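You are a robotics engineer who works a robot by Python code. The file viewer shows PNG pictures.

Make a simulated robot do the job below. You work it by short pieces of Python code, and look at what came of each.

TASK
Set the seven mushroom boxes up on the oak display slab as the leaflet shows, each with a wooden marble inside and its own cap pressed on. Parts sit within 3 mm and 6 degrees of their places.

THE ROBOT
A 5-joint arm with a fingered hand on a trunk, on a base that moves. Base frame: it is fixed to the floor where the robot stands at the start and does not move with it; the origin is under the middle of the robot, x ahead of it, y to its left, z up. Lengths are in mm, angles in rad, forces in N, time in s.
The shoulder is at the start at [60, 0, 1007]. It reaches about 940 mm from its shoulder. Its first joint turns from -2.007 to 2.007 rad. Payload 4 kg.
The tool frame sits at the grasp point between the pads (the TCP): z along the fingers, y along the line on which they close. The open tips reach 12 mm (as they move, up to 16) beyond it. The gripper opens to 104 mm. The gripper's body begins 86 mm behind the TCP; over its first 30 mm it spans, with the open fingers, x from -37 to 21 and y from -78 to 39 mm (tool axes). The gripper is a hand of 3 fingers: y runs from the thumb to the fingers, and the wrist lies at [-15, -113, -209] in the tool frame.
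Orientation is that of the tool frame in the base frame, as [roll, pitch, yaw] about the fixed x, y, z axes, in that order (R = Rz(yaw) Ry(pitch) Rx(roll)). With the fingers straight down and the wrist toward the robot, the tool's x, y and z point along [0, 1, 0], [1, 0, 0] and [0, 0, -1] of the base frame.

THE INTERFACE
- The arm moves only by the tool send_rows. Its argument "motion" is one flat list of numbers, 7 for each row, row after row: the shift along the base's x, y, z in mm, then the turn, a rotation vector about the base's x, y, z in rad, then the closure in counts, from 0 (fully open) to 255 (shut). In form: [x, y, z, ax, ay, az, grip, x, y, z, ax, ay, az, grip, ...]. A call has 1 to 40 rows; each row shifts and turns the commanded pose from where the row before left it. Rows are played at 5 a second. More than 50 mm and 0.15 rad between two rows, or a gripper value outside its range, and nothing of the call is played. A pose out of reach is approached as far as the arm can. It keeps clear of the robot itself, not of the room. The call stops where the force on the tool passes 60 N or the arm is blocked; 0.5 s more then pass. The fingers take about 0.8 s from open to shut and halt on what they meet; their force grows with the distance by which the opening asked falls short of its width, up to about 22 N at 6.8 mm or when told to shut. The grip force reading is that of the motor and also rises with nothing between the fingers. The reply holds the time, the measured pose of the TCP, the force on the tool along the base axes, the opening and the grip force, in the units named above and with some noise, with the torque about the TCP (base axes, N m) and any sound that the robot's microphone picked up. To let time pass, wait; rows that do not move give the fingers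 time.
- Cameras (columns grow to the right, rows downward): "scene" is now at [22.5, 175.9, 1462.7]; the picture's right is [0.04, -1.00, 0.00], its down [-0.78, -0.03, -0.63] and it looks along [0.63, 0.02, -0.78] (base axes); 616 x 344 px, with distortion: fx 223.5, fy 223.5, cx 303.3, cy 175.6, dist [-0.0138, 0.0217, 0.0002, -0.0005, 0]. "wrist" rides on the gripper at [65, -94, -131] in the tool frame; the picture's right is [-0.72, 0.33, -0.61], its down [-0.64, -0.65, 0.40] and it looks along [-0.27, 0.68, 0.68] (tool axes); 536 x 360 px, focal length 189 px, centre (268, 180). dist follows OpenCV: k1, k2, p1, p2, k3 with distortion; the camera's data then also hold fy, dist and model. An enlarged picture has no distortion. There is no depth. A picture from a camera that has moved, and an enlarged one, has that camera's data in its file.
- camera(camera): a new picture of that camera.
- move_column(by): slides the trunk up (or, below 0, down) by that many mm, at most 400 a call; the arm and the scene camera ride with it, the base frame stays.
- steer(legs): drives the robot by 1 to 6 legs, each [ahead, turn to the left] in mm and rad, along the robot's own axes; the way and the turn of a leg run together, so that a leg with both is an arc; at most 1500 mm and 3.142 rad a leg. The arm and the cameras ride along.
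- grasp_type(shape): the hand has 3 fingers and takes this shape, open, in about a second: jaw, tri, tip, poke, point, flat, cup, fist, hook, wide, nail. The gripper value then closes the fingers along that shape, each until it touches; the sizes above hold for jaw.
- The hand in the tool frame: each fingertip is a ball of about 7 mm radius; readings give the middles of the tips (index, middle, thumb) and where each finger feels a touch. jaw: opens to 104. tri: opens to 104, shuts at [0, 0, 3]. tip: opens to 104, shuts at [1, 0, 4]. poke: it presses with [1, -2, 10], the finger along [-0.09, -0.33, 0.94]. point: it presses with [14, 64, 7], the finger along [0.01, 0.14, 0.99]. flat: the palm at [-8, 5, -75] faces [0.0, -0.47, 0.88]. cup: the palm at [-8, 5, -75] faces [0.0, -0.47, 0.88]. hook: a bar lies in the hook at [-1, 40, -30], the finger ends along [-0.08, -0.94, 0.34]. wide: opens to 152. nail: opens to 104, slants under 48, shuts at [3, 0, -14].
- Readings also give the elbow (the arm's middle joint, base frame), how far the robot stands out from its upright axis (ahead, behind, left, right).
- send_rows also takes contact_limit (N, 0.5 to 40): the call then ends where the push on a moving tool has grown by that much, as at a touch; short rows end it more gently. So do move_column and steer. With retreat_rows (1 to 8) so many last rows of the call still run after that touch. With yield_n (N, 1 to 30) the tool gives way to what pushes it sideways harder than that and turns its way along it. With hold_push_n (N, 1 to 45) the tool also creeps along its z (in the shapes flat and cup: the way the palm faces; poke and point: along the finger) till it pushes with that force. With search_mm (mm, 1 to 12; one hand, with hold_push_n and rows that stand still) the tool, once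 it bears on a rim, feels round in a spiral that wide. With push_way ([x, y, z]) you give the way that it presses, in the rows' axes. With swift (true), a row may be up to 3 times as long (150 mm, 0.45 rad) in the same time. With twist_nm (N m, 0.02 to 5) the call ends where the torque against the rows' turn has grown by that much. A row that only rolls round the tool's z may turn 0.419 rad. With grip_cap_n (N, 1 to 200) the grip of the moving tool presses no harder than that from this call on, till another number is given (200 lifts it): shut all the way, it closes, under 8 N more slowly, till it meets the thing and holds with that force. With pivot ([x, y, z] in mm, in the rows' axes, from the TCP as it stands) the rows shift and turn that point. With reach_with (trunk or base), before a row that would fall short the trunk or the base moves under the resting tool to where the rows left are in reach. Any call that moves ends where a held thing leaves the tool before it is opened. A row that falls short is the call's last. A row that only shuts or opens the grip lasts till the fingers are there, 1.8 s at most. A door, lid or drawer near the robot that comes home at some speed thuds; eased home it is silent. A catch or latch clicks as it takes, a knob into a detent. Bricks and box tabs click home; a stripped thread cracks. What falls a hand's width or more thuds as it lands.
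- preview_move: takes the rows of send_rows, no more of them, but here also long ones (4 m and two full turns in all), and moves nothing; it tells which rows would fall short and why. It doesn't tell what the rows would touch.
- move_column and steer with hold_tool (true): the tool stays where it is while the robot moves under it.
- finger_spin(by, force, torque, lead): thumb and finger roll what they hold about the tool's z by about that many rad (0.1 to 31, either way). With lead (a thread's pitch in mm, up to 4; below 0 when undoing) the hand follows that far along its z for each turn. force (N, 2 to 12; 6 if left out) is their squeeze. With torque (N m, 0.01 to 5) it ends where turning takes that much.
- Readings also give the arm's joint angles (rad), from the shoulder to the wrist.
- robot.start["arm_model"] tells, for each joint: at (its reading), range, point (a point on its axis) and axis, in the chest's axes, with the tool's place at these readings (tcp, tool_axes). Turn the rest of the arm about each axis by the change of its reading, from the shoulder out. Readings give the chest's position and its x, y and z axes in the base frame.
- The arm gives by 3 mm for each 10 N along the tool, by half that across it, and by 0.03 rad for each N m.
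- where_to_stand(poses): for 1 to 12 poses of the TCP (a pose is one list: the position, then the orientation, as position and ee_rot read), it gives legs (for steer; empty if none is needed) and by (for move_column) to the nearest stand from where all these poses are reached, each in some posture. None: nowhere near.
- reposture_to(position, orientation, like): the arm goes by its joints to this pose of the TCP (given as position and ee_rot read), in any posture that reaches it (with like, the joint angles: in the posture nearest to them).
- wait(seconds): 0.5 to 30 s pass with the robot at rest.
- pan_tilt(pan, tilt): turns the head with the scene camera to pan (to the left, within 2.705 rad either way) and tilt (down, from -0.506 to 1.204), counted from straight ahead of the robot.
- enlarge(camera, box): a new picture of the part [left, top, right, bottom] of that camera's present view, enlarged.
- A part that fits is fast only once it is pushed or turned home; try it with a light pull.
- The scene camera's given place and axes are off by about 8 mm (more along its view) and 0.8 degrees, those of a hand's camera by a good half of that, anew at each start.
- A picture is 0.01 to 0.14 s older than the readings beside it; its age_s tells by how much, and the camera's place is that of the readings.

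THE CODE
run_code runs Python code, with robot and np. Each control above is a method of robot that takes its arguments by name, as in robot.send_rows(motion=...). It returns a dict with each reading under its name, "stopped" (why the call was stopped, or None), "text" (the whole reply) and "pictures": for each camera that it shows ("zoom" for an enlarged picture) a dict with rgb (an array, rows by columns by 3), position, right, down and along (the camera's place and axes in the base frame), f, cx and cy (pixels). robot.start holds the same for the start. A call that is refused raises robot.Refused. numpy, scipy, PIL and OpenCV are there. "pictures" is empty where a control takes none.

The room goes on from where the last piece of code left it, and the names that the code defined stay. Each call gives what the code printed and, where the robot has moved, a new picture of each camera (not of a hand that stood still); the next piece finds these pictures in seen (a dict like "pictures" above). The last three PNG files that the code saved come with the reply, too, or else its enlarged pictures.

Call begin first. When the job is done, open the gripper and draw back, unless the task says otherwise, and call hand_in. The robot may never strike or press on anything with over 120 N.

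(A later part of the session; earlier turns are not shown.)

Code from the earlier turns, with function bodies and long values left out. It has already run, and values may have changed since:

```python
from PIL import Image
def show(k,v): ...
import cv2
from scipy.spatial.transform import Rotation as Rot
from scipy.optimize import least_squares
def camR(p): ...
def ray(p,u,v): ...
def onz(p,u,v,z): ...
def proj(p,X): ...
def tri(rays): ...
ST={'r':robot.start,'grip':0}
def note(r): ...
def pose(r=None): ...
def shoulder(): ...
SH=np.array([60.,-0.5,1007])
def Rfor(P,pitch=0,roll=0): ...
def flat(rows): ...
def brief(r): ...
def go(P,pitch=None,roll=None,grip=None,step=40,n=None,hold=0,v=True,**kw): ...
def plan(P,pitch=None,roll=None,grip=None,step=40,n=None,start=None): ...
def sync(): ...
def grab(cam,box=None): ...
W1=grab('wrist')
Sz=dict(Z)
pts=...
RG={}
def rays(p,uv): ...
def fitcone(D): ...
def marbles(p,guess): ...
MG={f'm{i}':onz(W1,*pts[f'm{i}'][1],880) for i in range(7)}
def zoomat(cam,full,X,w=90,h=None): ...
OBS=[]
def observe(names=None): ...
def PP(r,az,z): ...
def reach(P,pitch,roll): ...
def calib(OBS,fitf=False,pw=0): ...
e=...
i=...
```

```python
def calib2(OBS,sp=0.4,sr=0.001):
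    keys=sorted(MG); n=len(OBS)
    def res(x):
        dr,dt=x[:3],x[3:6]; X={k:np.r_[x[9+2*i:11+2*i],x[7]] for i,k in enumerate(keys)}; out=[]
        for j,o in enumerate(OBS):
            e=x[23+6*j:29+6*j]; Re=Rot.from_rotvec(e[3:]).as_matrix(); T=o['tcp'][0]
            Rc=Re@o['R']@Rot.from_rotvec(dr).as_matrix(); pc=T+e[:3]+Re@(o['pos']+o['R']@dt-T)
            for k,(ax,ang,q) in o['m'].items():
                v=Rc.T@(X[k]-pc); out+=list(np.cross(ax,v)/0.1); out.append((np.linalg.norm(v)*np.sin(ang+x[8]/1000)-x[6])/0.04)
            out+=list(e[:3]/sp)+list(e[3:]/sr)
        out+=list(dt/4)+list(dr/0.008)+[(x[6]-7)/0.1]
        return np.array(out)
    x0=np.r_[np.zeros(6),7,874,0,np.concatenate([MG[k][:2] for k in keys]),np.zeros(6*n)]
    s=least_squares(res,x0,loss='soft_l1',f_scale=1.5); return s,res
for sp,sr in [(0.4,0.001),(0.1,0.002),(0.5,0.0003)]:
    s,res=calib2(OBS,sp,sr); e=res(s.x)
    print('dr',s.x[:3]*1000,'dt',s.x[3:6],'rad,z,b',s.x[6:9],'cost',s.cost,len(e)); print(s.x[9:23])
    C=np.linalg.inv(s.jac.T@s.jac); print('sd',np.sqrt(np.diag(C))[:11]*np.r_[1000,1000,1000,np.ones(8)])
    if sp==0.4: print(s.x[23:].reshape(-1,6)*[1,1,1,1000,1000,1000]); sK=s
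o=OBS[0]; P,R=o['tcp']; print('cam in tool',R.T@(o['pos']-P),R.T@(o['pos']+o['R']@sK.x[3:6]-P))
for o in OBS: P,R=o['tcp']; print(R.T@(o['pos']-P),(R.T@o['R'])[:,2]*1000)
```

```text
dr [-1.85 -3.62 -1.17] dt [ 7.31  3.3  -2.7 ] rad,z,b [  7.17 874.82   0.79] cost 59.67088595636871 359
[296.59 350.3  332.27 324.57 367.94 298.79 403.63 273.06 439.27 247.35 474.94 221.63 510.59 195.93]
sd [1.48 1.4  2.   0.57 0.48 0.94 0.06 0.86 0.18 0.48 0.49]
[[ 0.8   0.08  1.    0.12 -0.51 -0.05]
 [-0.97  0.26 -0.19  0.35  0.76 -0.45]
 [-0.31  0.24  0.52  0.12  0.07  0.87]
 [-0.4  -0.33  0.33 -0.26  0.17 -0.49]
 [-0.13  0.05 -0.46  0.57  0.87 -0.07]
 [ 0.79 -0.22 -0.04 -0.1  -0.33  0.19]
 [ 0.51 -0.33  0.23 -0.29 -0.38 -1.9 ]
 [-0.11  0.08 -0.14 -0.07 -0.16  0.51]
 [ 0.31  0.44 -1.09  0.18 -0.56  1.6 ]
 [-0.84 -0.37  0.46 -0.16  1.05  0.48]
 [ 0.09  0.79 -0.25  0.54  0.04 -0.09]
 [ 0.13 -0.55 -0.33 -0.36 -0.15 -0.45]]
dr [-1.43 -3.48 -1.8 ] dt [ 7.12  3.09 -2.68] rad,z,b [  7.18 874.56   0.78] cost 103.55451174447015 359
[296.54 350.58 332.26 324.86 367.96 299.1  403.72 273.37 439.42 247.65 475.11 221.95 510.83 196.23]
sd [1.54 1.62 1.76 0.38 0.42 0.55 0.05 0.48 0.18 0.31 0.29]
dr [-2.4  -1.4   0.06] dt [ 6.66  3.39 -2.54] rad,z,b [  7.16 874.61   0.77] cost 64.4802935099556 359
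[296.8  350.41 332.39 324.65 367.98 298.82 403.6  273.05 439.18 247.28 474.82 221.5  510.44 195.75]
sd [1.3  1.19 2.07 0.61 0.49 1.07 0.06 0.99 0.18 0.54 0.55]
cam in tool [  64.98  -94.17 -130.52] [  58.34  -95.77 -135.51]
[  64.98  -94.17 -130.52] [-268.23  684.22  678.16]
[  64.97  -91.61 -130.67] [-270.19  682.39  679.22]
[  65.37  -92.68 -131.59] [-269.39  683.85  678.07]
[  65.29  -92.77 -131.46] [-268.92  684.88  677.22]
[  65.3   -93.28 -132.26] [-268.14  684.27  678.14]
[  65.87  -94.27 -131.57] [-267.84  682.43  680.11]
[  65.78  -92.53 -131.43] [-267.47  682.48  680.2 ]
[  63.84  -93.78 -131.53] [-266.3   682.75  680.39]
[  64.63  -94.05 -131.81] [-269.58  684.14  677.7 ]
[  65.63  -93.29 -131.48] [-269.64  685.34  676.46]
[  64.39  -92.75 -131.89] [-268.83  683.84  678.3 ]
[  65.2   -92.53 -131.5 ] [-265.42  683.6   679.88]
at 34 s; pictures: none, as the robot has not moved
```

```python
tc=np.mean([o['tcp'][1].T@(o['pos']-o['tcp'][0]) for o in OBS],0)
Rc0=Rot.from_matrix([o['tcp'][1].T@o['R'] for o in OBS]).mean().as_matrix()
for al in (0,0.5,0.75,1):
    O2=[]
    for o in OBS:
        P,R=o['tcp']; o2=dict(o); o2['pos']=(1-al)*o['pos']+al*(P+R@tc)
        o2['R']=Rot.from_rotvec(al*Rot.from_matrix(R@Rc0@o['R'].T).as_rotvec()).as_matrix()@o['R']; O2.append(o2)
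    s,res=calib2(O2,0.3,0.001)
    print(al,'dr',s.x[:3]*1000,'dt',s.x[3:6],'rad,z,b',s.x[6:9],'cost',s.cost,'pv',np.sqrt(np.mean(s.x[23:].reshape(-1,6)**2,0))*[1,1,1,1000,1000,1000]); print(s.x[9:23])
for i in range(5):
    r=note(robot.wait(seconds=0.5)); p=grab('wrist'); print(r['position'],r['ee_rot'],p['position'],p['along']*1000)
```

```text
0 dr [-1.64 -3.56 -1.34] dt [ 7.34  3.3  -2.85] rad,z,b [  7.18 874.89   0.79] cost 71.19340398749085 pv [0.52 0.35 0.49 0.44 0.73 0.82]
[296.53 350.29 332.22 324.56 367.91 298.78 403.62 273.06 439.28 247.34 474.96 221.63 510.63 195.92]
0.5 dr [-2.09 -3.31 -2.12] dt [ 6.69  3.28 -2.31] rad,z,b [  7.17 874.29   0.77] cost 54.88625686127679 pv [0.3  0.27 0.38 0.36 0.55 0.59]
[296.44 350.29 332.11 324.61 367.78 298.87 403.48 273.17 439.13 247.48 474.83 221.78 510.52 196.08]
0.75 dr [-2.45 -3.1  -2.2 ] dt [ 6.44  3.22 -2.03] rad,z,b [  7.16 874.03   0.77] cost 55.894943240742904 pv [0.28 0.33 0.36 0.42 0.51 0.63]
[296.47 350.35 332.12 324.67 367.77 298.94 403.45 273.24 439.1  247.54 474.78 221.85 510.48 196.14]
1 dr [-2.86 -2.86 -2.36] dt [ 6.25  3.18 -1.85] rad,z,b [  7.16 873.93   0.76] cost 62.65347369712295 pv [0.35 0.43 0.37 0.52 0.52 0.79]
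[296.45 350.28 332.08 324.63 367.7  298.9  403.37 273.21 438.99 247.51 474.67 221.83 510.36 196.11]
[460.6, 244.9, 1009.7] [3.066, -0.197, 1.844] [ 351.5  255.5 1144.2] [ 742.8   65.1 -666.2]
[460.6, 244.9, 1009.7] [3.066, -0.197, 1.844] [ 351.5  255.5 1144.2] [ 742.8   65.1 -666.3]
[460.6, 244.9, 1009.7] [3.066, -0.197, 1.844] [ 351.5  255.5 1144.2] [ 742.8   65.1 -666.2]
[460.6, 244.9, 1009.7] [3.066, -0.197, 1.844] [ 351.5  255.5 1144.2] [ 742.8   65.1 -666.3]
[460.6, 244.9, 1009.7] [3.066, -0.197, 1.844] [ 351.5  255.5 1144.2] [ 742.8   65.1 -666.2]
at 36 s; pictures: scene, wrist
```

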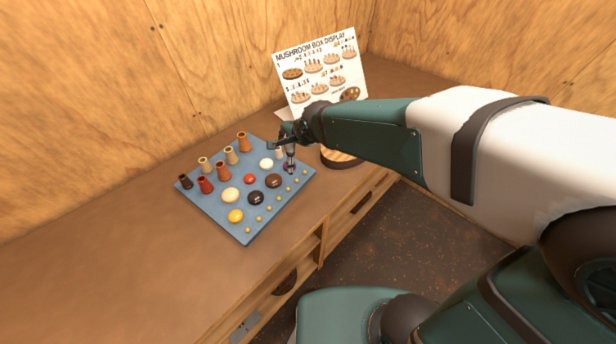

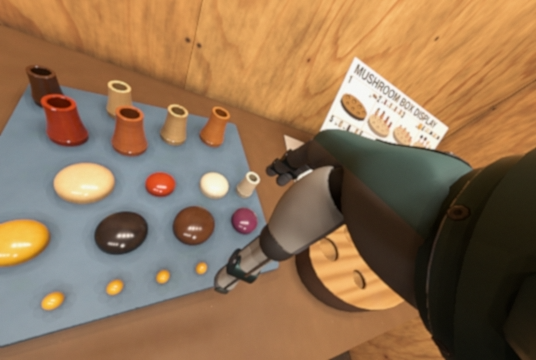

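```python
DR=np.array([-2.15,-3.27,-2.13])/1000; DT=np.array([6.64,3.27,-2.25]); AL=0.55
TC=tc+Rc0@DT; RC=Rc0@Rot.from_rotvec(DR).as_matrix()   # camera in the tool frame
print(TC,RC)
def setpose(p,pos,R):
    p['position']=np.array(pos); p['right'],p['down'],p['along']=R[:,0].copy(),R[:,1].copy(),R[:,2].copy(); return p
SCAL={'dr':np.zeros(3),'dt':np.zeros(3)}
def fixcam(p):
    p=dict(p)
    if 'raw' not in p: p['raw']=(np.array(p['position']),camR(p))
    pos,R=p['raw']
    if p['cam']=='wrist':
        P,Rt=p['tcp']; pos=(1-AL)*pos+AL*(P+Rt@tc); R=Rot.from_rotvec(AL*Rot.from_matrix(Rt@Rc0@R.T).as_rotvec()).as_matrix()@R
        Rt2=R@Rc0.T; p['tool']=(pos-Rt2@tc,Rt2)
        return setpose(p,pos+R@DT,R@Rot.from_rotvec(DR).as_matrix())
    return setpose(p,pos+R@SCAL['dt'],R@Rot.from_rotvec(SCAL['dr']).as_matrix())
def G(cam,box=None): return fixcam(grab(cam,box))
def ZA(cam,full,X,w=90): return fixcam(zoomat(cam,full,X,w))
MG={f'm{i}':np.array([296.44+i*35.68,350.29-i*25.7,874.25]) for i in range(7)}
# rough places from two well-separated wrist views
Va=fixcam(OBS[0]['full']);Vb=fixcam(OBS[7]['full']);Vc=fixcam(OBS[11]['full'])
pb={'cY':(175,137),'cT':(228,147),'cK':(202,190),'cR':(247,191),'cB':(225,236),'sD':(287,89),'sR':(274,109),'sT':(305,130),'sW':(288,265)}
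pc={'cY':(17,241),'cT':(85,182),'cK':(122,232),'cR':(160,184),'cB':(194,225),'cW':(214,185),'cP':(244,221),'sD':(41,71),'sR':(59,102),'sT':(119,86),'sC':(131,113),'sB':(176,110),'sO':(221,113),'sW':(253,178)}
for k in pc:
    L=[ray(Va,*pts[k][1]),ray(Vc,*pc[k])]+([ray(Vb,*pb[k])] if k in pb else [])
    X,e=tri(L); RG[k]=X; print(k,X,e)
PICS={k:[] for k in pc}
def shoot(keys,wmm=75):
    full=G('wrist')
    for k in keys:
        X=RG[k]-([0,0,20] if k[0]=='s' else 0); u,v=proj(full,X)[0]; d=(X-full['position'])@full['along']
        if d<30 or not(25<u<510 and 25<v<335): continue
        w=int(np.clip(1.5*wmm*189/d*(np.linalg.norm(X-full['position'])/d),90,200))
        PICS.setdefault(k,[]).append(ZA('wrist',full,X,w))
    return full
def sheet(ims,name='sheet.png',cols=4,sc=0.6):
    ims=[cv2.resize(i,None,fx=sc,fy=sc,interpolation=cv2.INTER_AREA) if sc!=1 else i for i in ims]
    h=max(i.shape[0] for i in ims);w=max(i.shape[1] for i in ims); rows=-(-len(ims)//cols)
    S=np.zeros((rows*h,min(cols,len(ims))*w,3),np.uint8)
    for j,i in enumerate(ims): S[j//cols*h:j//cols*h+i.shape[0],j%cols*w:j%cols*w+i.shape[1]]=i
    Image.fromarray(S).save(name)
shoot(pc)
sheet([PICS[k][-1]['rgb'] for k in pc if PICS[k]])
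```

```text
[  58.84  -94.64 -135.76] [[-0.72 -0.64 -0.27]
 [ 0.33 -0.65  0.68]
 [-0.61  0.4   0.68]]
cY [338.18 394.91 873.45] [1.5, 1.2, 0.5]
cT [411.57 428.16 875.1 ] [0.4, 0.4, 0.5]
cK [404.14 346.62 873.15] [0.9, 0.6, 0.4]
cR [479.89 381.57 870.41] [0.5, 0.8, 0.6]
cB [471.54 298.42 872.24] [1.0, 1.2, 0.5]
cW [540.29 329.14 882.71] [0.2, 0.2]
cP [533.18 250.43 879.18] [0.3, 0.3]
sD [449.66 575.47 918.63] [0.9, 1.9, 2.4]
sR [438.09 514.56 921.53] [1.0, 1.1, 1.7]
sT [516.38 529.32 925.43] [0.0, 0.6, 0.7]
sC [516.67 502.57 896.94] [0.1, 0.1]
sB [537.62 435.74 952.01] [0.9, 0.9]
sO [850.45 562.63 770.01] [1.1, 1.1]
sW [586.5  289.08 914.94] [2.1, 2.1, 0.2]
at 36 s; pictures: sheet.png
```

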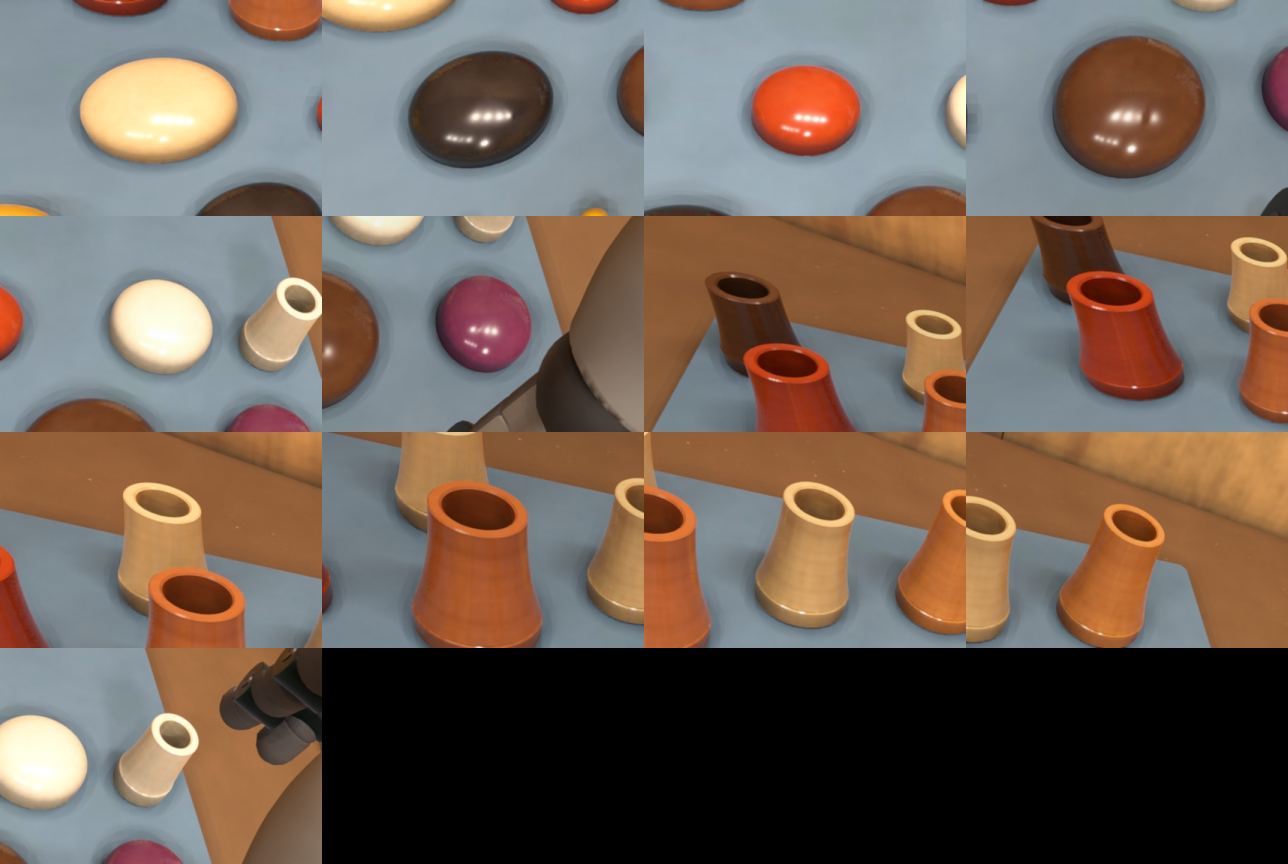

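```python
RG['sC']=onz(Vc,*pc['sC'],930);RG['sB']=onz(Vc,*pc['sB'],928);RG['sO']=onz(Vc,*pc['sO'],935)
RG['cW']=onz(Vc,*pc['cW'],873);RG['cP']=onz(Vc,*pc['cP'],873)
for k in ('sC','sB','sO','cW','cP'): print(k,RG[k])
FULL=[]
for (rr,az,z,pi_,ro) in [(500,0.35,1010,0,0.4),(640,0.45,1030,0.2,0.7),(600,0.75,1020,0.2,0),(540,1.0,1010,0.1,-0.3),(430,0.75,990,0,0)]:
    P=PP(rr,az,z); ok,t=reach(P,pi_,ro)
    if not ok: print('skip',t); continue
    go(P,pi_,ro,hold=2); note(robot.wait(seconds=0.5)); FULL.append(shoot(pc))
sheet([f['rgb'] for f in FULL],cols=3,sc=1)
```

```text
sC [494.86 469.03 930.  ]
sB [561.68 460.03 928.  ]
sO [631.69 424.24 935.  ]
cW [547.14 332.33 873.  ]
cP [537.66 250.26 873.  ]
t=37.8 P=[531.8, 170.2, 1009.6] rot=[-3.105, -0.233, 1.541] F=[-1.0, -1.0, 0.0] open=103.8 gf=0.1 stop=None  err [ 2.11 -0.75 -0.4 ] [-3.62 -2.27  0.54]
t=40.0 P=[634.2, 278.9, 1031.6] rot=[-2.842, -0.279, 1.317] F=[0.1, 0.3, -0.8] open=103.8 gf=0.0 stop=None  err [-2.09  1.02  1.6 ] [-1.36  4.55  0.82]
t=43.3 P=[498.5, 406.0, 1017.0] rot=[-2.941, 0.002, 2.298] F=[-0.5, 0.4, -0.2] open=103.8 gf=0.0 stop=None  err [-0.51 -2.48 -3.  ] [-1.89 -0.88  2.26]
t=45.7 P=[352.0, 452.9, 1009.7] rot=[-3.018, 0.156, 2.823] F=[-0.4, 0.0, 0.8] open=103.8 gf=0.0 stop=None  err [ 0.24 -0.99 -0.3 ] [-3.95 -0.8   0.41]
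t=48.1 P=[374.3, 292.5, 989.4] rot=[-3.139, 0.002, 2.286] F=[-0.7, 0.6, -1.0] open=103.8 gf=0.1 stop=None  err [-0.33 -0.1  -0.6 ] [-3.21  0.65  0.16]
at 49 s; pictures: scene, wrist, sheet.png
```

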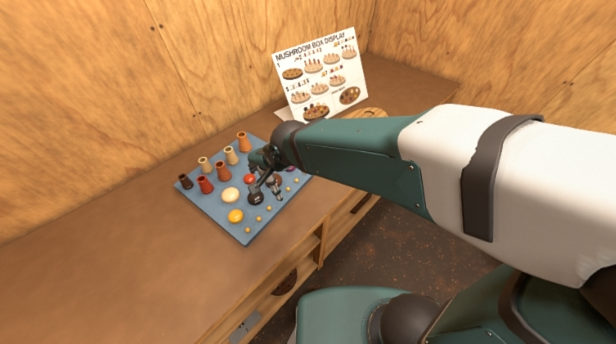

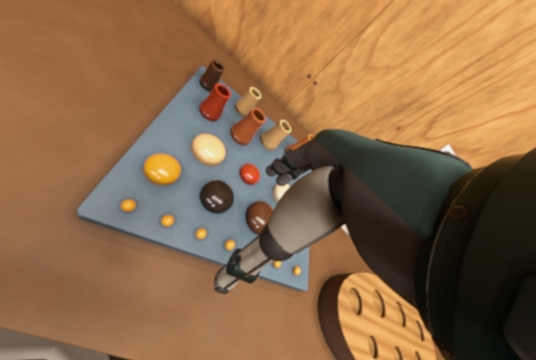

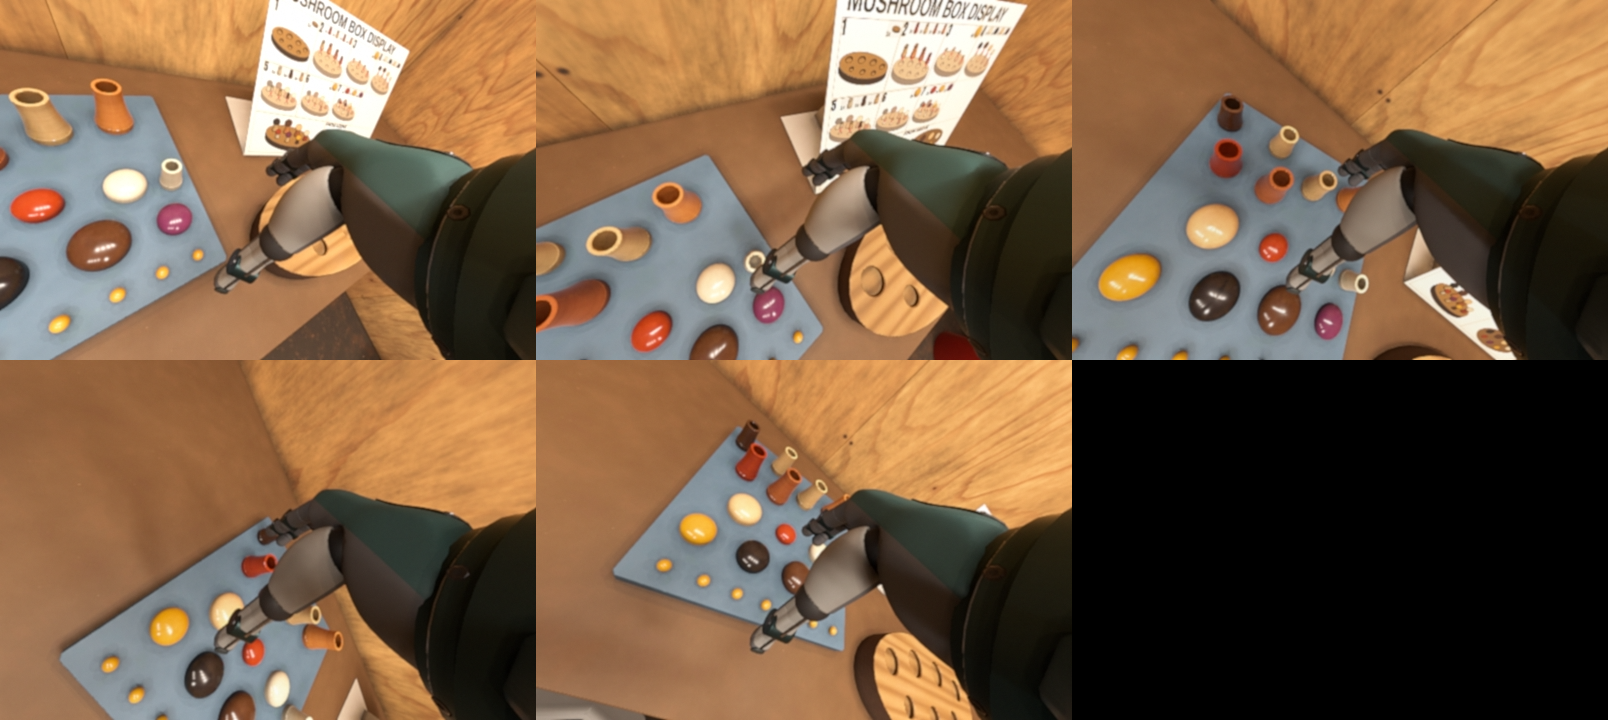

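```python
from scipy.ndimage import map_coordinates
HANDPOLY=np.array([[212,292],[216,268],[232,246],[258,232],[272,200],[285,187],[268,180],[264,166],[285,148],[322,126],[360,130],[410,143],[470,152],[536,145],[536,360],[425,360],[410,305],[365,270],[342,228],[310,245],[275,263],[245,285],[225,298]],np.float32)
def handfree(p,uv):
    if p['cam']!='wrist' or p.get('nomask'): return np.ones(len(uv),bool)
    f=(uv-[p['cx'],p['cy']])/p['f']*189.1+[268,180]
    return np.array([cv2.pointPolygonTest(HANDPOLY,(float(a),float(b)),False)<0 for a,b in f])
def circ(c,r,n=72,axis=None):
    t=np.linspace(0,2*np.pi,n,endpoint=False); U=np.c_[np.cos(t),np.sin(t),0*t]; T=np.c_[-np.sin(t),np.cos(t),0*t]
    if axis is not None: U=U@axis.T;T=T@axis.T
    return np.array(c)+r*U,T,U
def edges(p,X,T,wmm,thr=4):
    if 'fim' not in p: p['fim']=cv2.GaussianBlur(p['rgb'].astype(np.float32),(0,0),1.0)
    im=p['fim']; uv=proj(p,X); t=proj(p,X+0.1*T)-uv; t/=np.linalg.norm(t,axis=1)[:,None]+1e-9; nn=np.c_[t[:,1],-t[:,0]]
    sc=p['f']/np.mean((X-p['position'])@p['along']); w=max(2.5,wmm*sc); s=np.arange(-w-1,w+1.01,0.5)
    prof=0
    for o in (-1.5,0,1.5):
        Q=uv[:,None,:]+o*t[:,None,:]+s[None,:,None]*nn[:,None,:]
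        prof=prof+np.stack([map_coordinates(im[...,c],[Q[...,1],Q[...,0]],order=1,mode='nearest') for c in range(3)],-1)/3
    g=np.linalg.norm(prof[:,4:]-prof[:,:-4],axis=2)/2; s=s[2:-2]
    i=np.argmax(g*np.exp(-0.5*(s/w)**2),1); ii=np.clip(i,1,len(s)-2); k=np.arange(len(X))
    a,b,c=g[k,ii-1],g[k,ii],g[k,ii+1]; d=s[ii]+0.5*np.clip(0.5*(a-c)/(a-2*b+c-1e-9),-1,1)
    E=uv+d[:,None]*nn; H,W=im.shape[:2]
    ok=(b>thr)&(i==ii)&(b>=a)&(b>=c)&(E[:,0]>3)&(E[:,0]<W-4)&(E[:,1]>3)&(E[:,1]<H-4)&handfree(p,E)
    return E,nn,ok,sc
def fit(pics,model,x0,ws=(3,2,1.2,0.7,0.5),prior=None,thr=4,fs=0.15):
    x=np.array(x0,float)
    for w in ws:
        D=[]
        for p in pics:
            for j,(X,T,vis) in enumerate(model(x,p)):
                E,nn,ok,sc=edges(p,X,T,w,thr); D.append((E,nn,ok&vis,sc))
        def res(x):
            out=[];i=0
            for p in pics:
                for X,T,vis in model(x,p):
                    E,nn,ok,sc=D[i];i+=1
                    out.append((np.sum((proj(p,X)-E)*nn,1)/sc)[ok])
            if prior: out.append(np.atleast_1d(prior(x)))
            return np.concatenate(out)
        s=least_squares(res,x,loss='cauchy',f_scale=max(fs,w/4)); x=s.x
    e=res(x); return x,(round(float(np.median(abs(e))),2),len(e))
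def draw(p,model,x,col=(0,255,0)):
    im=p['rgb'].copy()
    for X,T,vis in model(x,p):
        for u,v in proj(p,X)[vis]:
            if abs(u)<3000 and abs(v)<3000: cv2.circle(im,(int(round(u*16)),int(round(v*16))),16,col,-1,cv2.LINE_AA,4)
    return im
def rim(x,p):
    out=[]
    for r in x[3:5]:
        X,T,U=circ(x[:3],r); out.append((X,T,np.ones(len(X),bool)))
    return out
V2=FULL
init={'sD':[(2,161,103),(4,217,66)],'sR':[(2,155,148),(4,224,89)],'sT':[(2,217,134),(4,257,93)],'sC':[(2,210,177),(4,258,116)],'sB':[(2,255,180),(1,69,239),(0,31,97)],'sO':[(1,132,193),(0,106,86),(3,337,281)],'sW':[(0,171,166),(2,289,284),(1,220,262)]}
for k,L in init.items():
    X,e=tri([ray(FULL[i],u,v) for i,u,v in L]+[ray(Vc,*pc[k]),ray(Va,*pts[k][1])]); RG[k]=X; print(k,X,e)
STEM={};ims=[]
for k,ro in {'sD':13,'sR':15,'sT':13.5,'sC':16,'sB':14,'sO':15,'sW':11.5}.items():
    x,q=fit(PICS[k],rim,np.r_[RG[k],ro,ro-3.5],ws=(2,1.5,1,0.7,0.5)); STEM[k]=x; print(k,x,q)
    ims+=[draw(p,rim,x) for p in PICS[k][:6]]+[np.zeros((360,536,3),np.uint8)]*(6-len(PICS[k][:6]))
sheet(ims,cols=6,sc=0.55)
```

```text
sD [451.96 580.22 915.22] [0.7, 1.8, 1.5, 1.2]
sR [436.27 508.67 928.09] [0.9, 1.1, 0.9, 1.0]
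sT [517.68 530.27 924.91] [1.2, 2.1, 0.6, 0.7]
sC [492.58 466.83 930.91] [0.2, 2.0, 1.5, 1.5]
sB [562.18 457.18 927.13] [1.7, 1.7, 1.5, 2.9, 1.2]
sO [629.18 422.75 936.3 ] [1.4, 0.6, 2.8, 0.5, 2.5]
sW [585.92 290.03 914.47] [1.8, 1.5, 0.7, 1.0, 3.3]
sD [451.64 577.4  916.37  13.3    9.03] (0.05, 219)
sR [436.05 507.6  927.97  15.02  11.26] (0.08, 98)
sT [518.71 531.23 923.31  13.87   9.56] (0.1, 219)
sC [491.2  464.34 932.72  15.71  11.42] (0.07, 203)
sB [561.97 454.66 929.13  15.13  10.77] (0.1, 416)
sO [628.1  421.09 937.5   16.28  11.83] (0.12, 229)
sW [586.36 291.22 914.    12.72   8.35] (0.06, 265)
at 49 s; pictures: sheet.png
```

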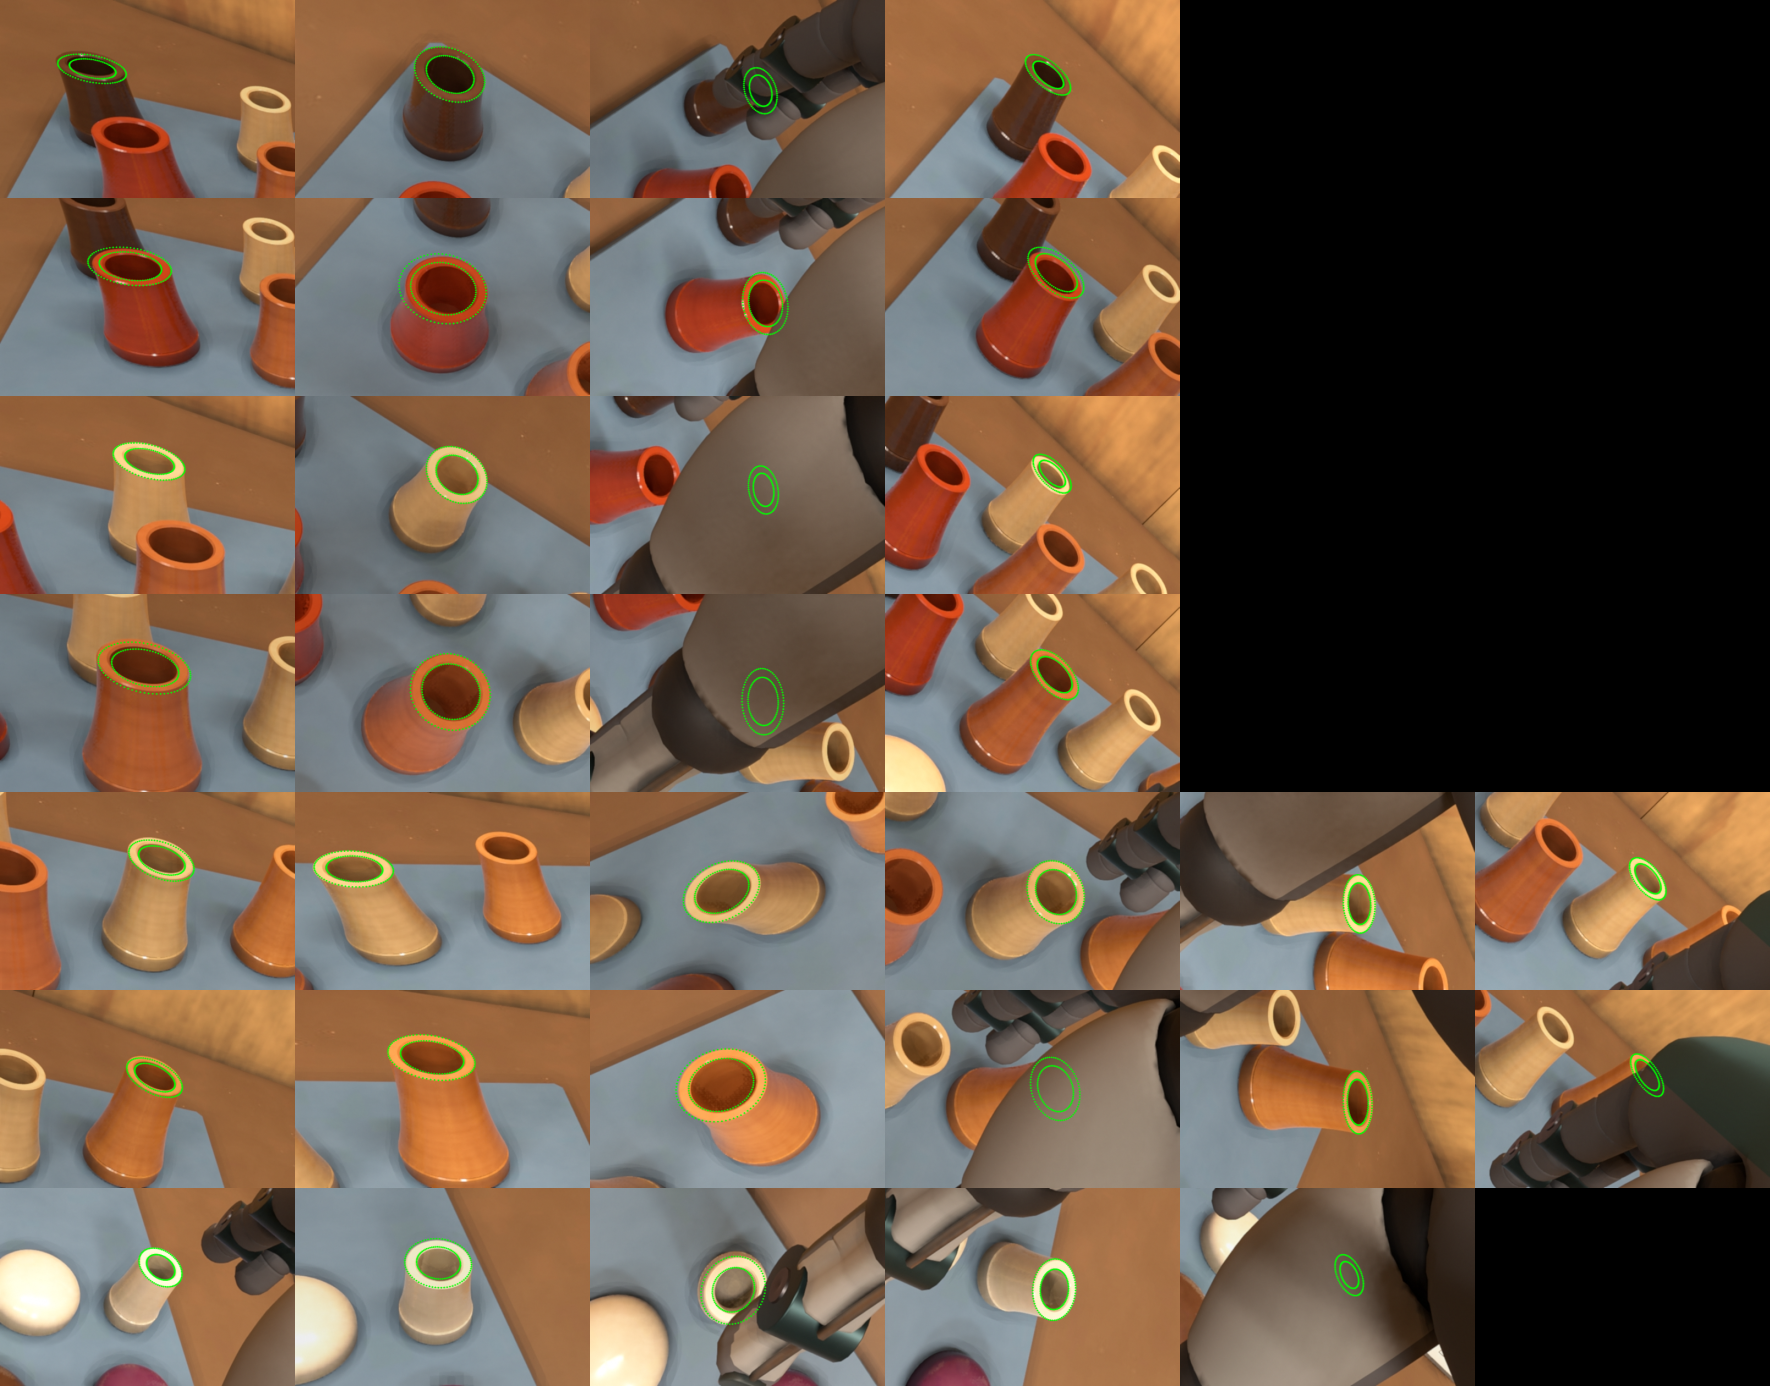

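```python
ZM=867.3
def stemmodel(x,p):   # x,y,ztop,ro,ri,rb,zb
    out=rim(x,p); X,T,U=circ([x[0],x[1],x[6]],x[5]); v=p['position']-X; v[:,2]=0; v/=np.linalg.norm(v,axis=1)[:,None]
    out.append((X,T,np.sum(U*v,1)>0.25)); return out
STEM['sR']=np.array([436.4,508.0,925.5,14.5,10.2])
ims=[]
for k in ['sW','sD','sT','sR','sB','sC','sO']:
    x0=np.r_[STEM[k][:5],STEM[k][3]*1.42,ZM]
    x,q=fit(PICS[k],stemmodel,x0,ws=(2.5,2,1.5,1,0.7,0.5),prior=lambda x:(x[6]-ZM)*0.5); STEM[k]=x; print(k,x,q)
    ims+=[draw(p,stemmodel,x) for p in PICS[k][:4]]
sheet(ims,cols=4,sc=0.7)
```

```text
sW [586.31 291.23 914.06  12.72   8.37  17.97 867.4 ] (0.05, 301)
sD [451.65 577.39 916.37  13.3    9.03  16.95 868.43] (0.05, 282)
sT [518.73 531.3  923.24  13.85   9.56  19.04 868.82] (0.11, 236)
sR [437.66 508.61 924.54  14.47  10.17  20.04 868.67] (0.04, 359)
sB [561.91 454.66 929.17  15.21  10.79  21.03 868.54] (0.12, 490)
sC [491.2  464.33 932.72  15.71  11.42  22.69 867.35] (0.06, 246)
sO [627.93 421.01 937.57  16.29  11.78  24.14 869.04] (0.11, 287)
at 49 s; pictures: sheet.png
```

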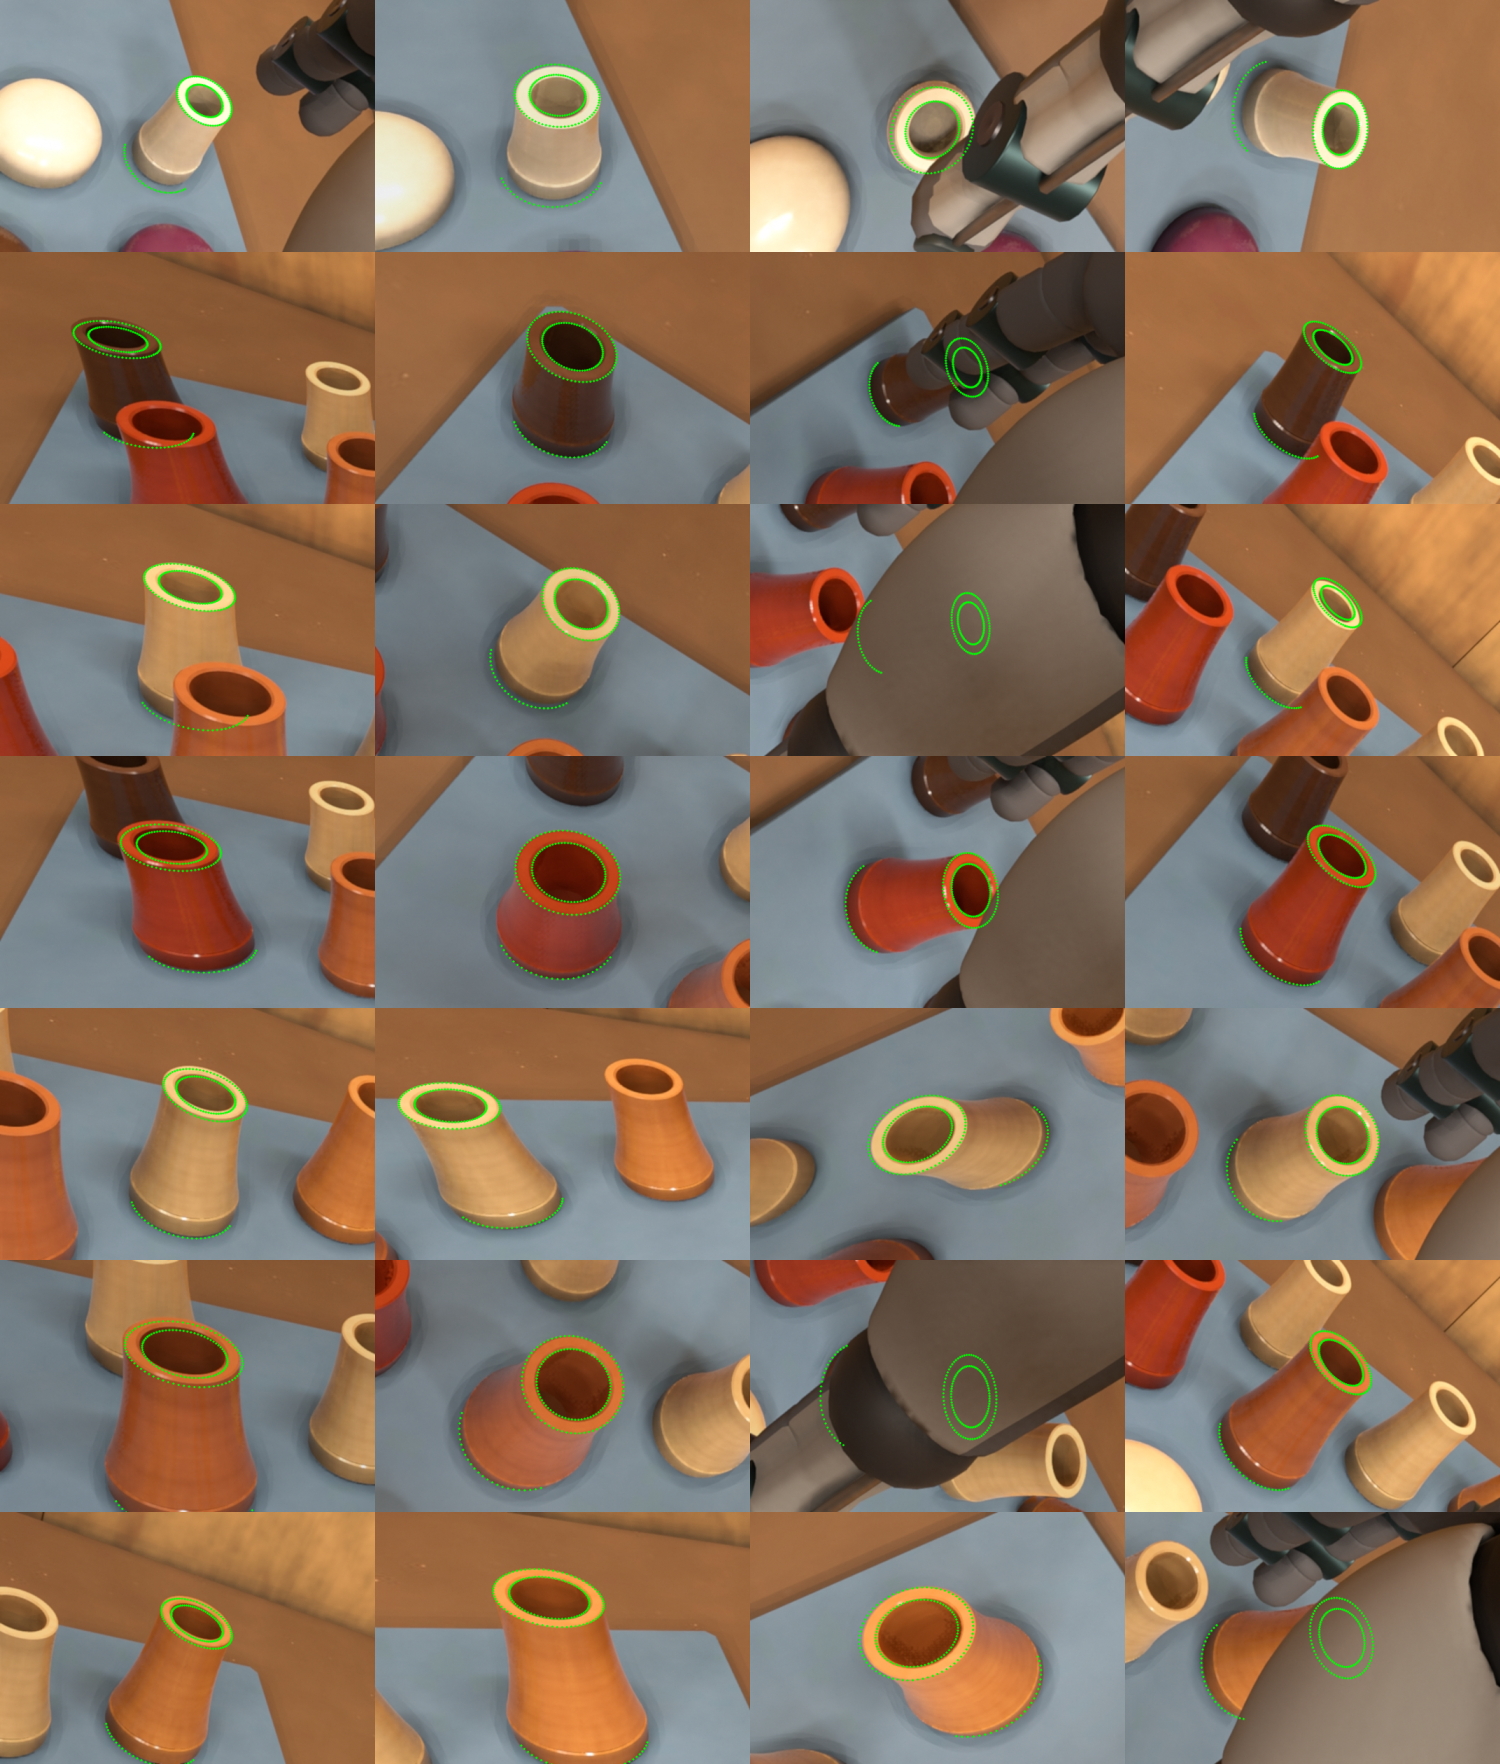

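```python
def capprof(th,a,bu,bl,al):
    c,s=np.cos(th),np.sin(th); aa=np.where(th>0,a,al); b=np.where(th>0,bu,bl); d=np.sqrt((aa*c)**2+(b*s)**2)+1e-9
    return a-aa+aa*aa*c/d, b*b*s/d
def capsil(c,a,bu,bl,al,p,n=90,axis=None):
    ph=np.linspace(0,2*np.pi,n,endpoint=False); A=np.eye(3) if axis is None else axis
    C=A.T@(p['position']-c); h=C[0]*np.cos(ph)+C[1]*np.sin(ph); th=np.arctan2(-h,C[2])
    for it in range(8):
        r,z=capprof(th,a,bu,bl,al); th=np.arctan2(-(h-r),C[2]-z)
    r,z=capprof(th,a,bu,bl,al); X=np.c_[r*np.cos(ph),r*np.sin(ph),z]; N=np.c_[np.cos(th)*np.cos(ph),np.cos(th)*np.sin(ph),np.sin(th)]
    T=np.cross(N,C-X); T/=np.linalg.norm(T,axis=1)[:,None]
    return c+X@A.T,T@A.T,np.ones(n,bool)
def capmodel(x,p): return [capsil(x[:3],x[3],x[4],x[5],x[6],p)]
CAP={};ims=[]
for k,a in {'cR':19.5,'cY':23.5,'cP':23.5,'cW':25,'cK':27,'cT':29,'cB':31}.items():
    x0=np.r_[RG[k][:2],874,a,a*0.5,5,5]
    x,q=fit(PICS[k],capmodel,x0,ws=(4,3,2.5,2,1.5,1,0.7,0.5),thr=7,prior=lambda x:[(x[5]-5)*0.1,(x[6]-5)*0.1]); CAP[k]=x; print(k,x,q,len(PICS[k]))
    ims+=[draw(p,capmodel,x) for p in PICS[k][:5]]+[np.zeros((360,536,3),np.uint8)]*(5-len(PICS[k][:5]))
sheet(ims,cols=5,sc=0.65)
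```

```text
cR [479.82 378.55 876.5   19.83   7.09   8.29   0.08] (0.07, 216) 6
cY [338.94 393.51 874.54  21.45  14.89   5.45  -0.02] (0.03, 173) 3
cP [538.45 249.92 873.73  22.84  17.34   3.52  -0.49] (0.06, 153) 5
cW [545.83 330.43 876.85  24.22  11.97   0.11   5.01] (0.06, 146) 6
cK [405.69 345.67 876.41  25.7    9.46   8.21  -0.14] (0.06, 190) 4
cT [413.32 426.46 875.09  27.48  15.12   6.64  -0.05] (0.05, 186) 4
cB [473.04 297.78 874.4   28.59  21.4    5.43  -0.29] (0.06, 163) 4
at 49 s; pictures: sheet.png
```

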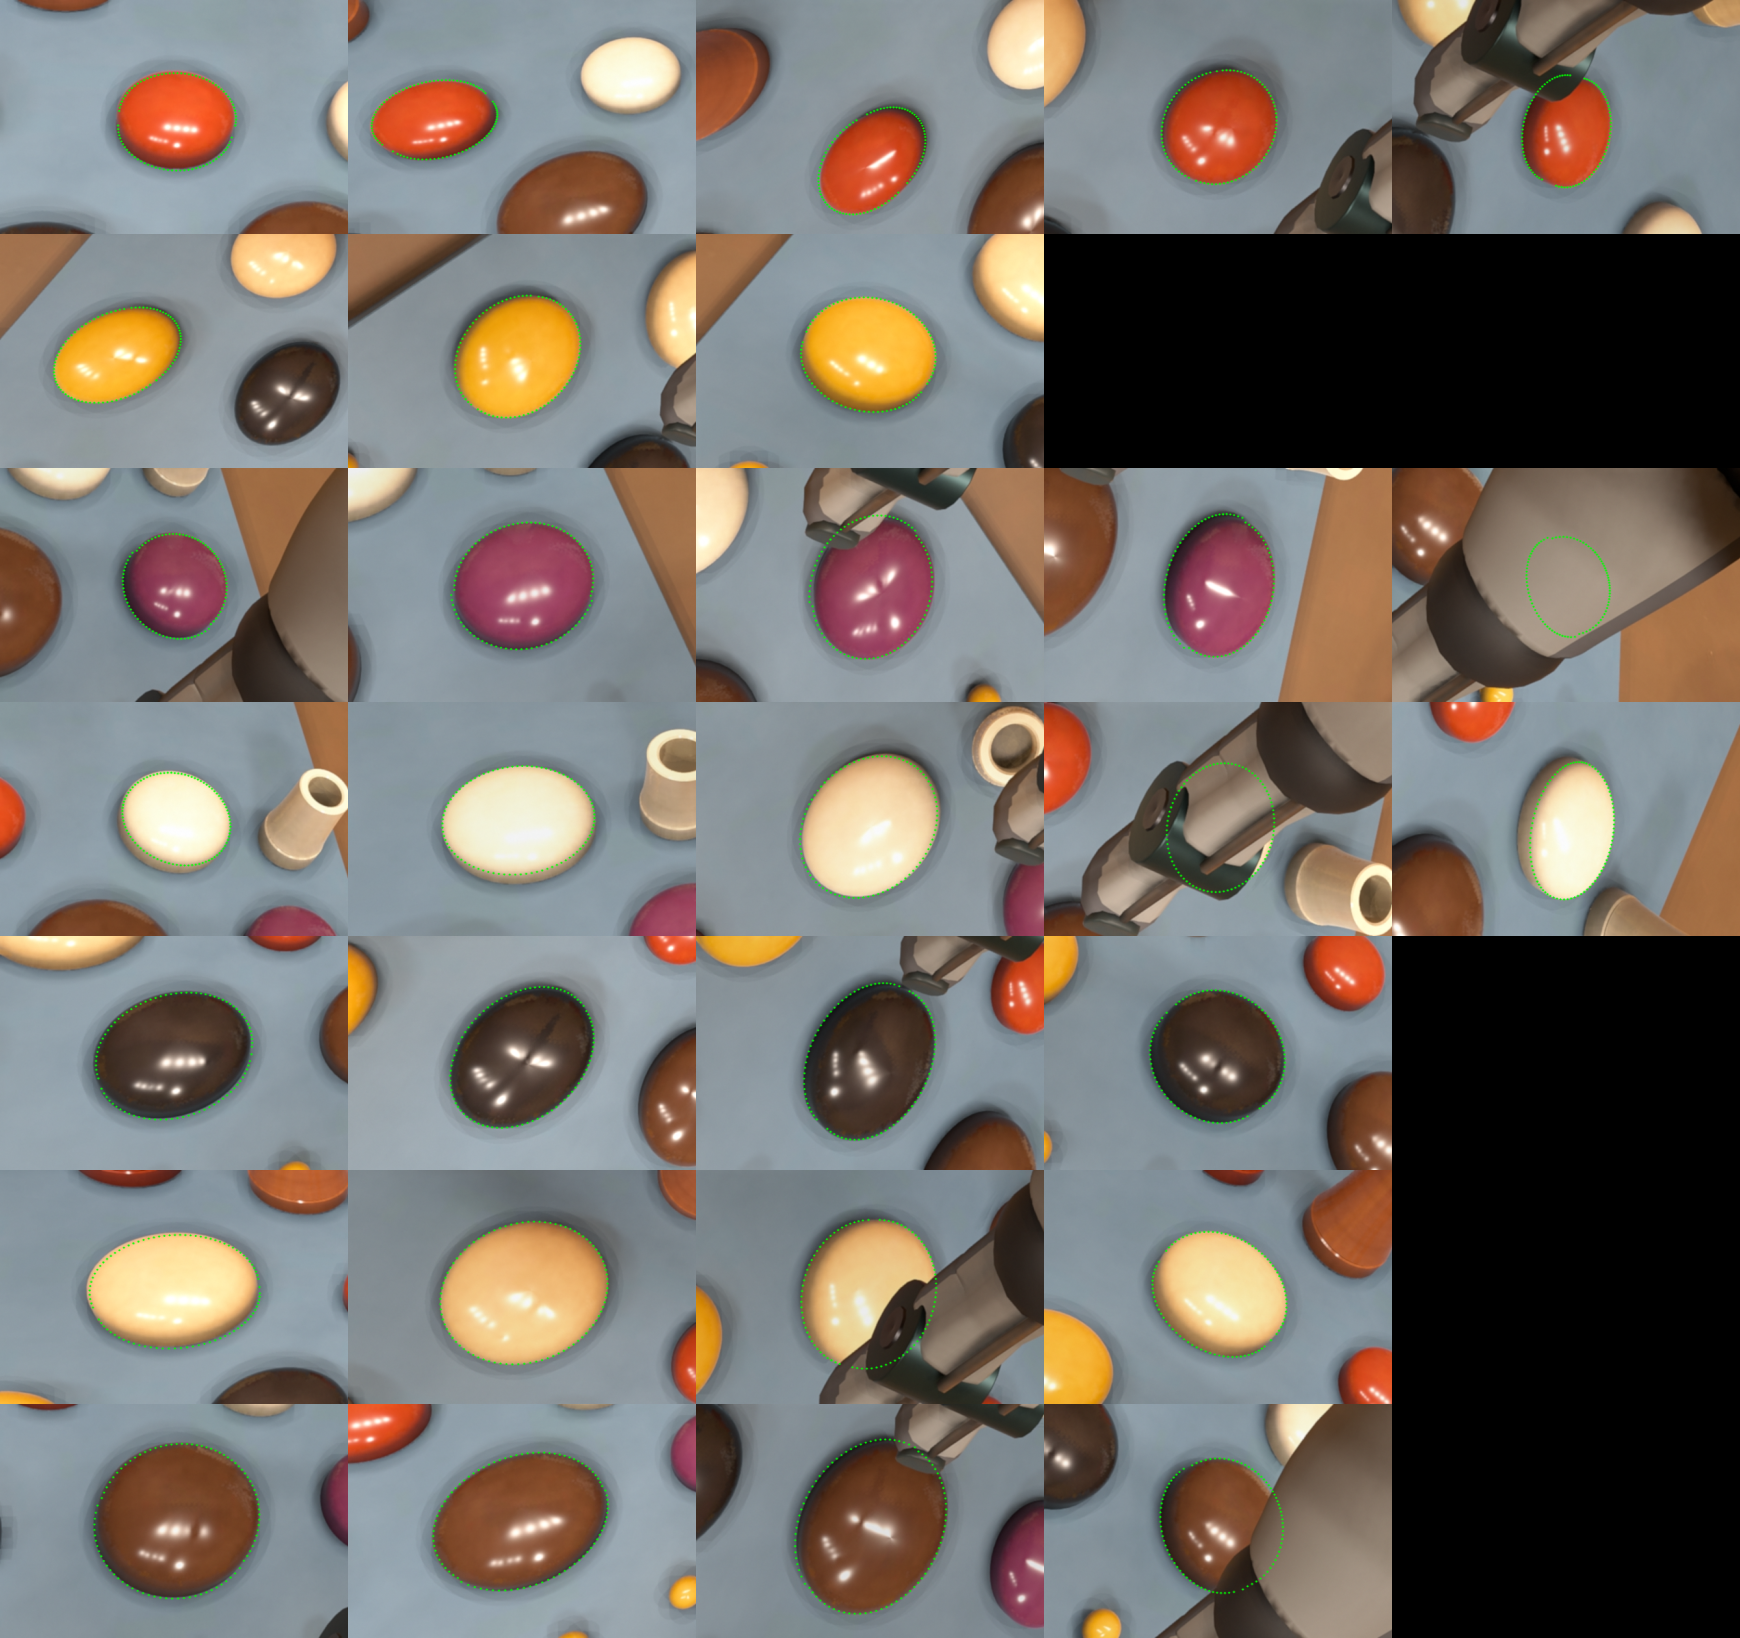

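```python
Zs=G('scene',[305,95,405,180])
FS=[]
def vis(P,pi_,ro):
    ok,t=reach(P,pi_,ro)
    if not ok: print('skip',t); return False
    go(P,pi_,ro,hold=2); note(robot.wait(seconds=0.5)); return True
for (rr,az,z,pi_,ro) in [(500,0.3,1010,0,0),(600,-0.1,1010,0,0.0)]:
    if vis(PP(rr,az,z),pi_,ro): FS.append(G('wrist'))
sheet([f['rgb'] for f in FS],cols=2,sc=1.5)
```

```text
t=50.4 P=[539.7, 150.0, 1010.0] rot=[-3.139, -0.001, 1.844] F=[0.3, -0.1, -0.1] open=103.8 gf=0.0 stop=None  err [2.03 2.74 0.  ] [0.27 2.77 3.27]
t=52.9 P=[656.6, -62.6, 1009.7] rot=[-3.141, 0.001, 1.444] F=[0.2, 0.4, -0.2] open=103.8 gf=0.1 stop=None  err [-0.4 -2.2 -0.3] [-0.92  0.71 -1.74]
at 53 s; pictures: scene, wrist, sheet.png
```

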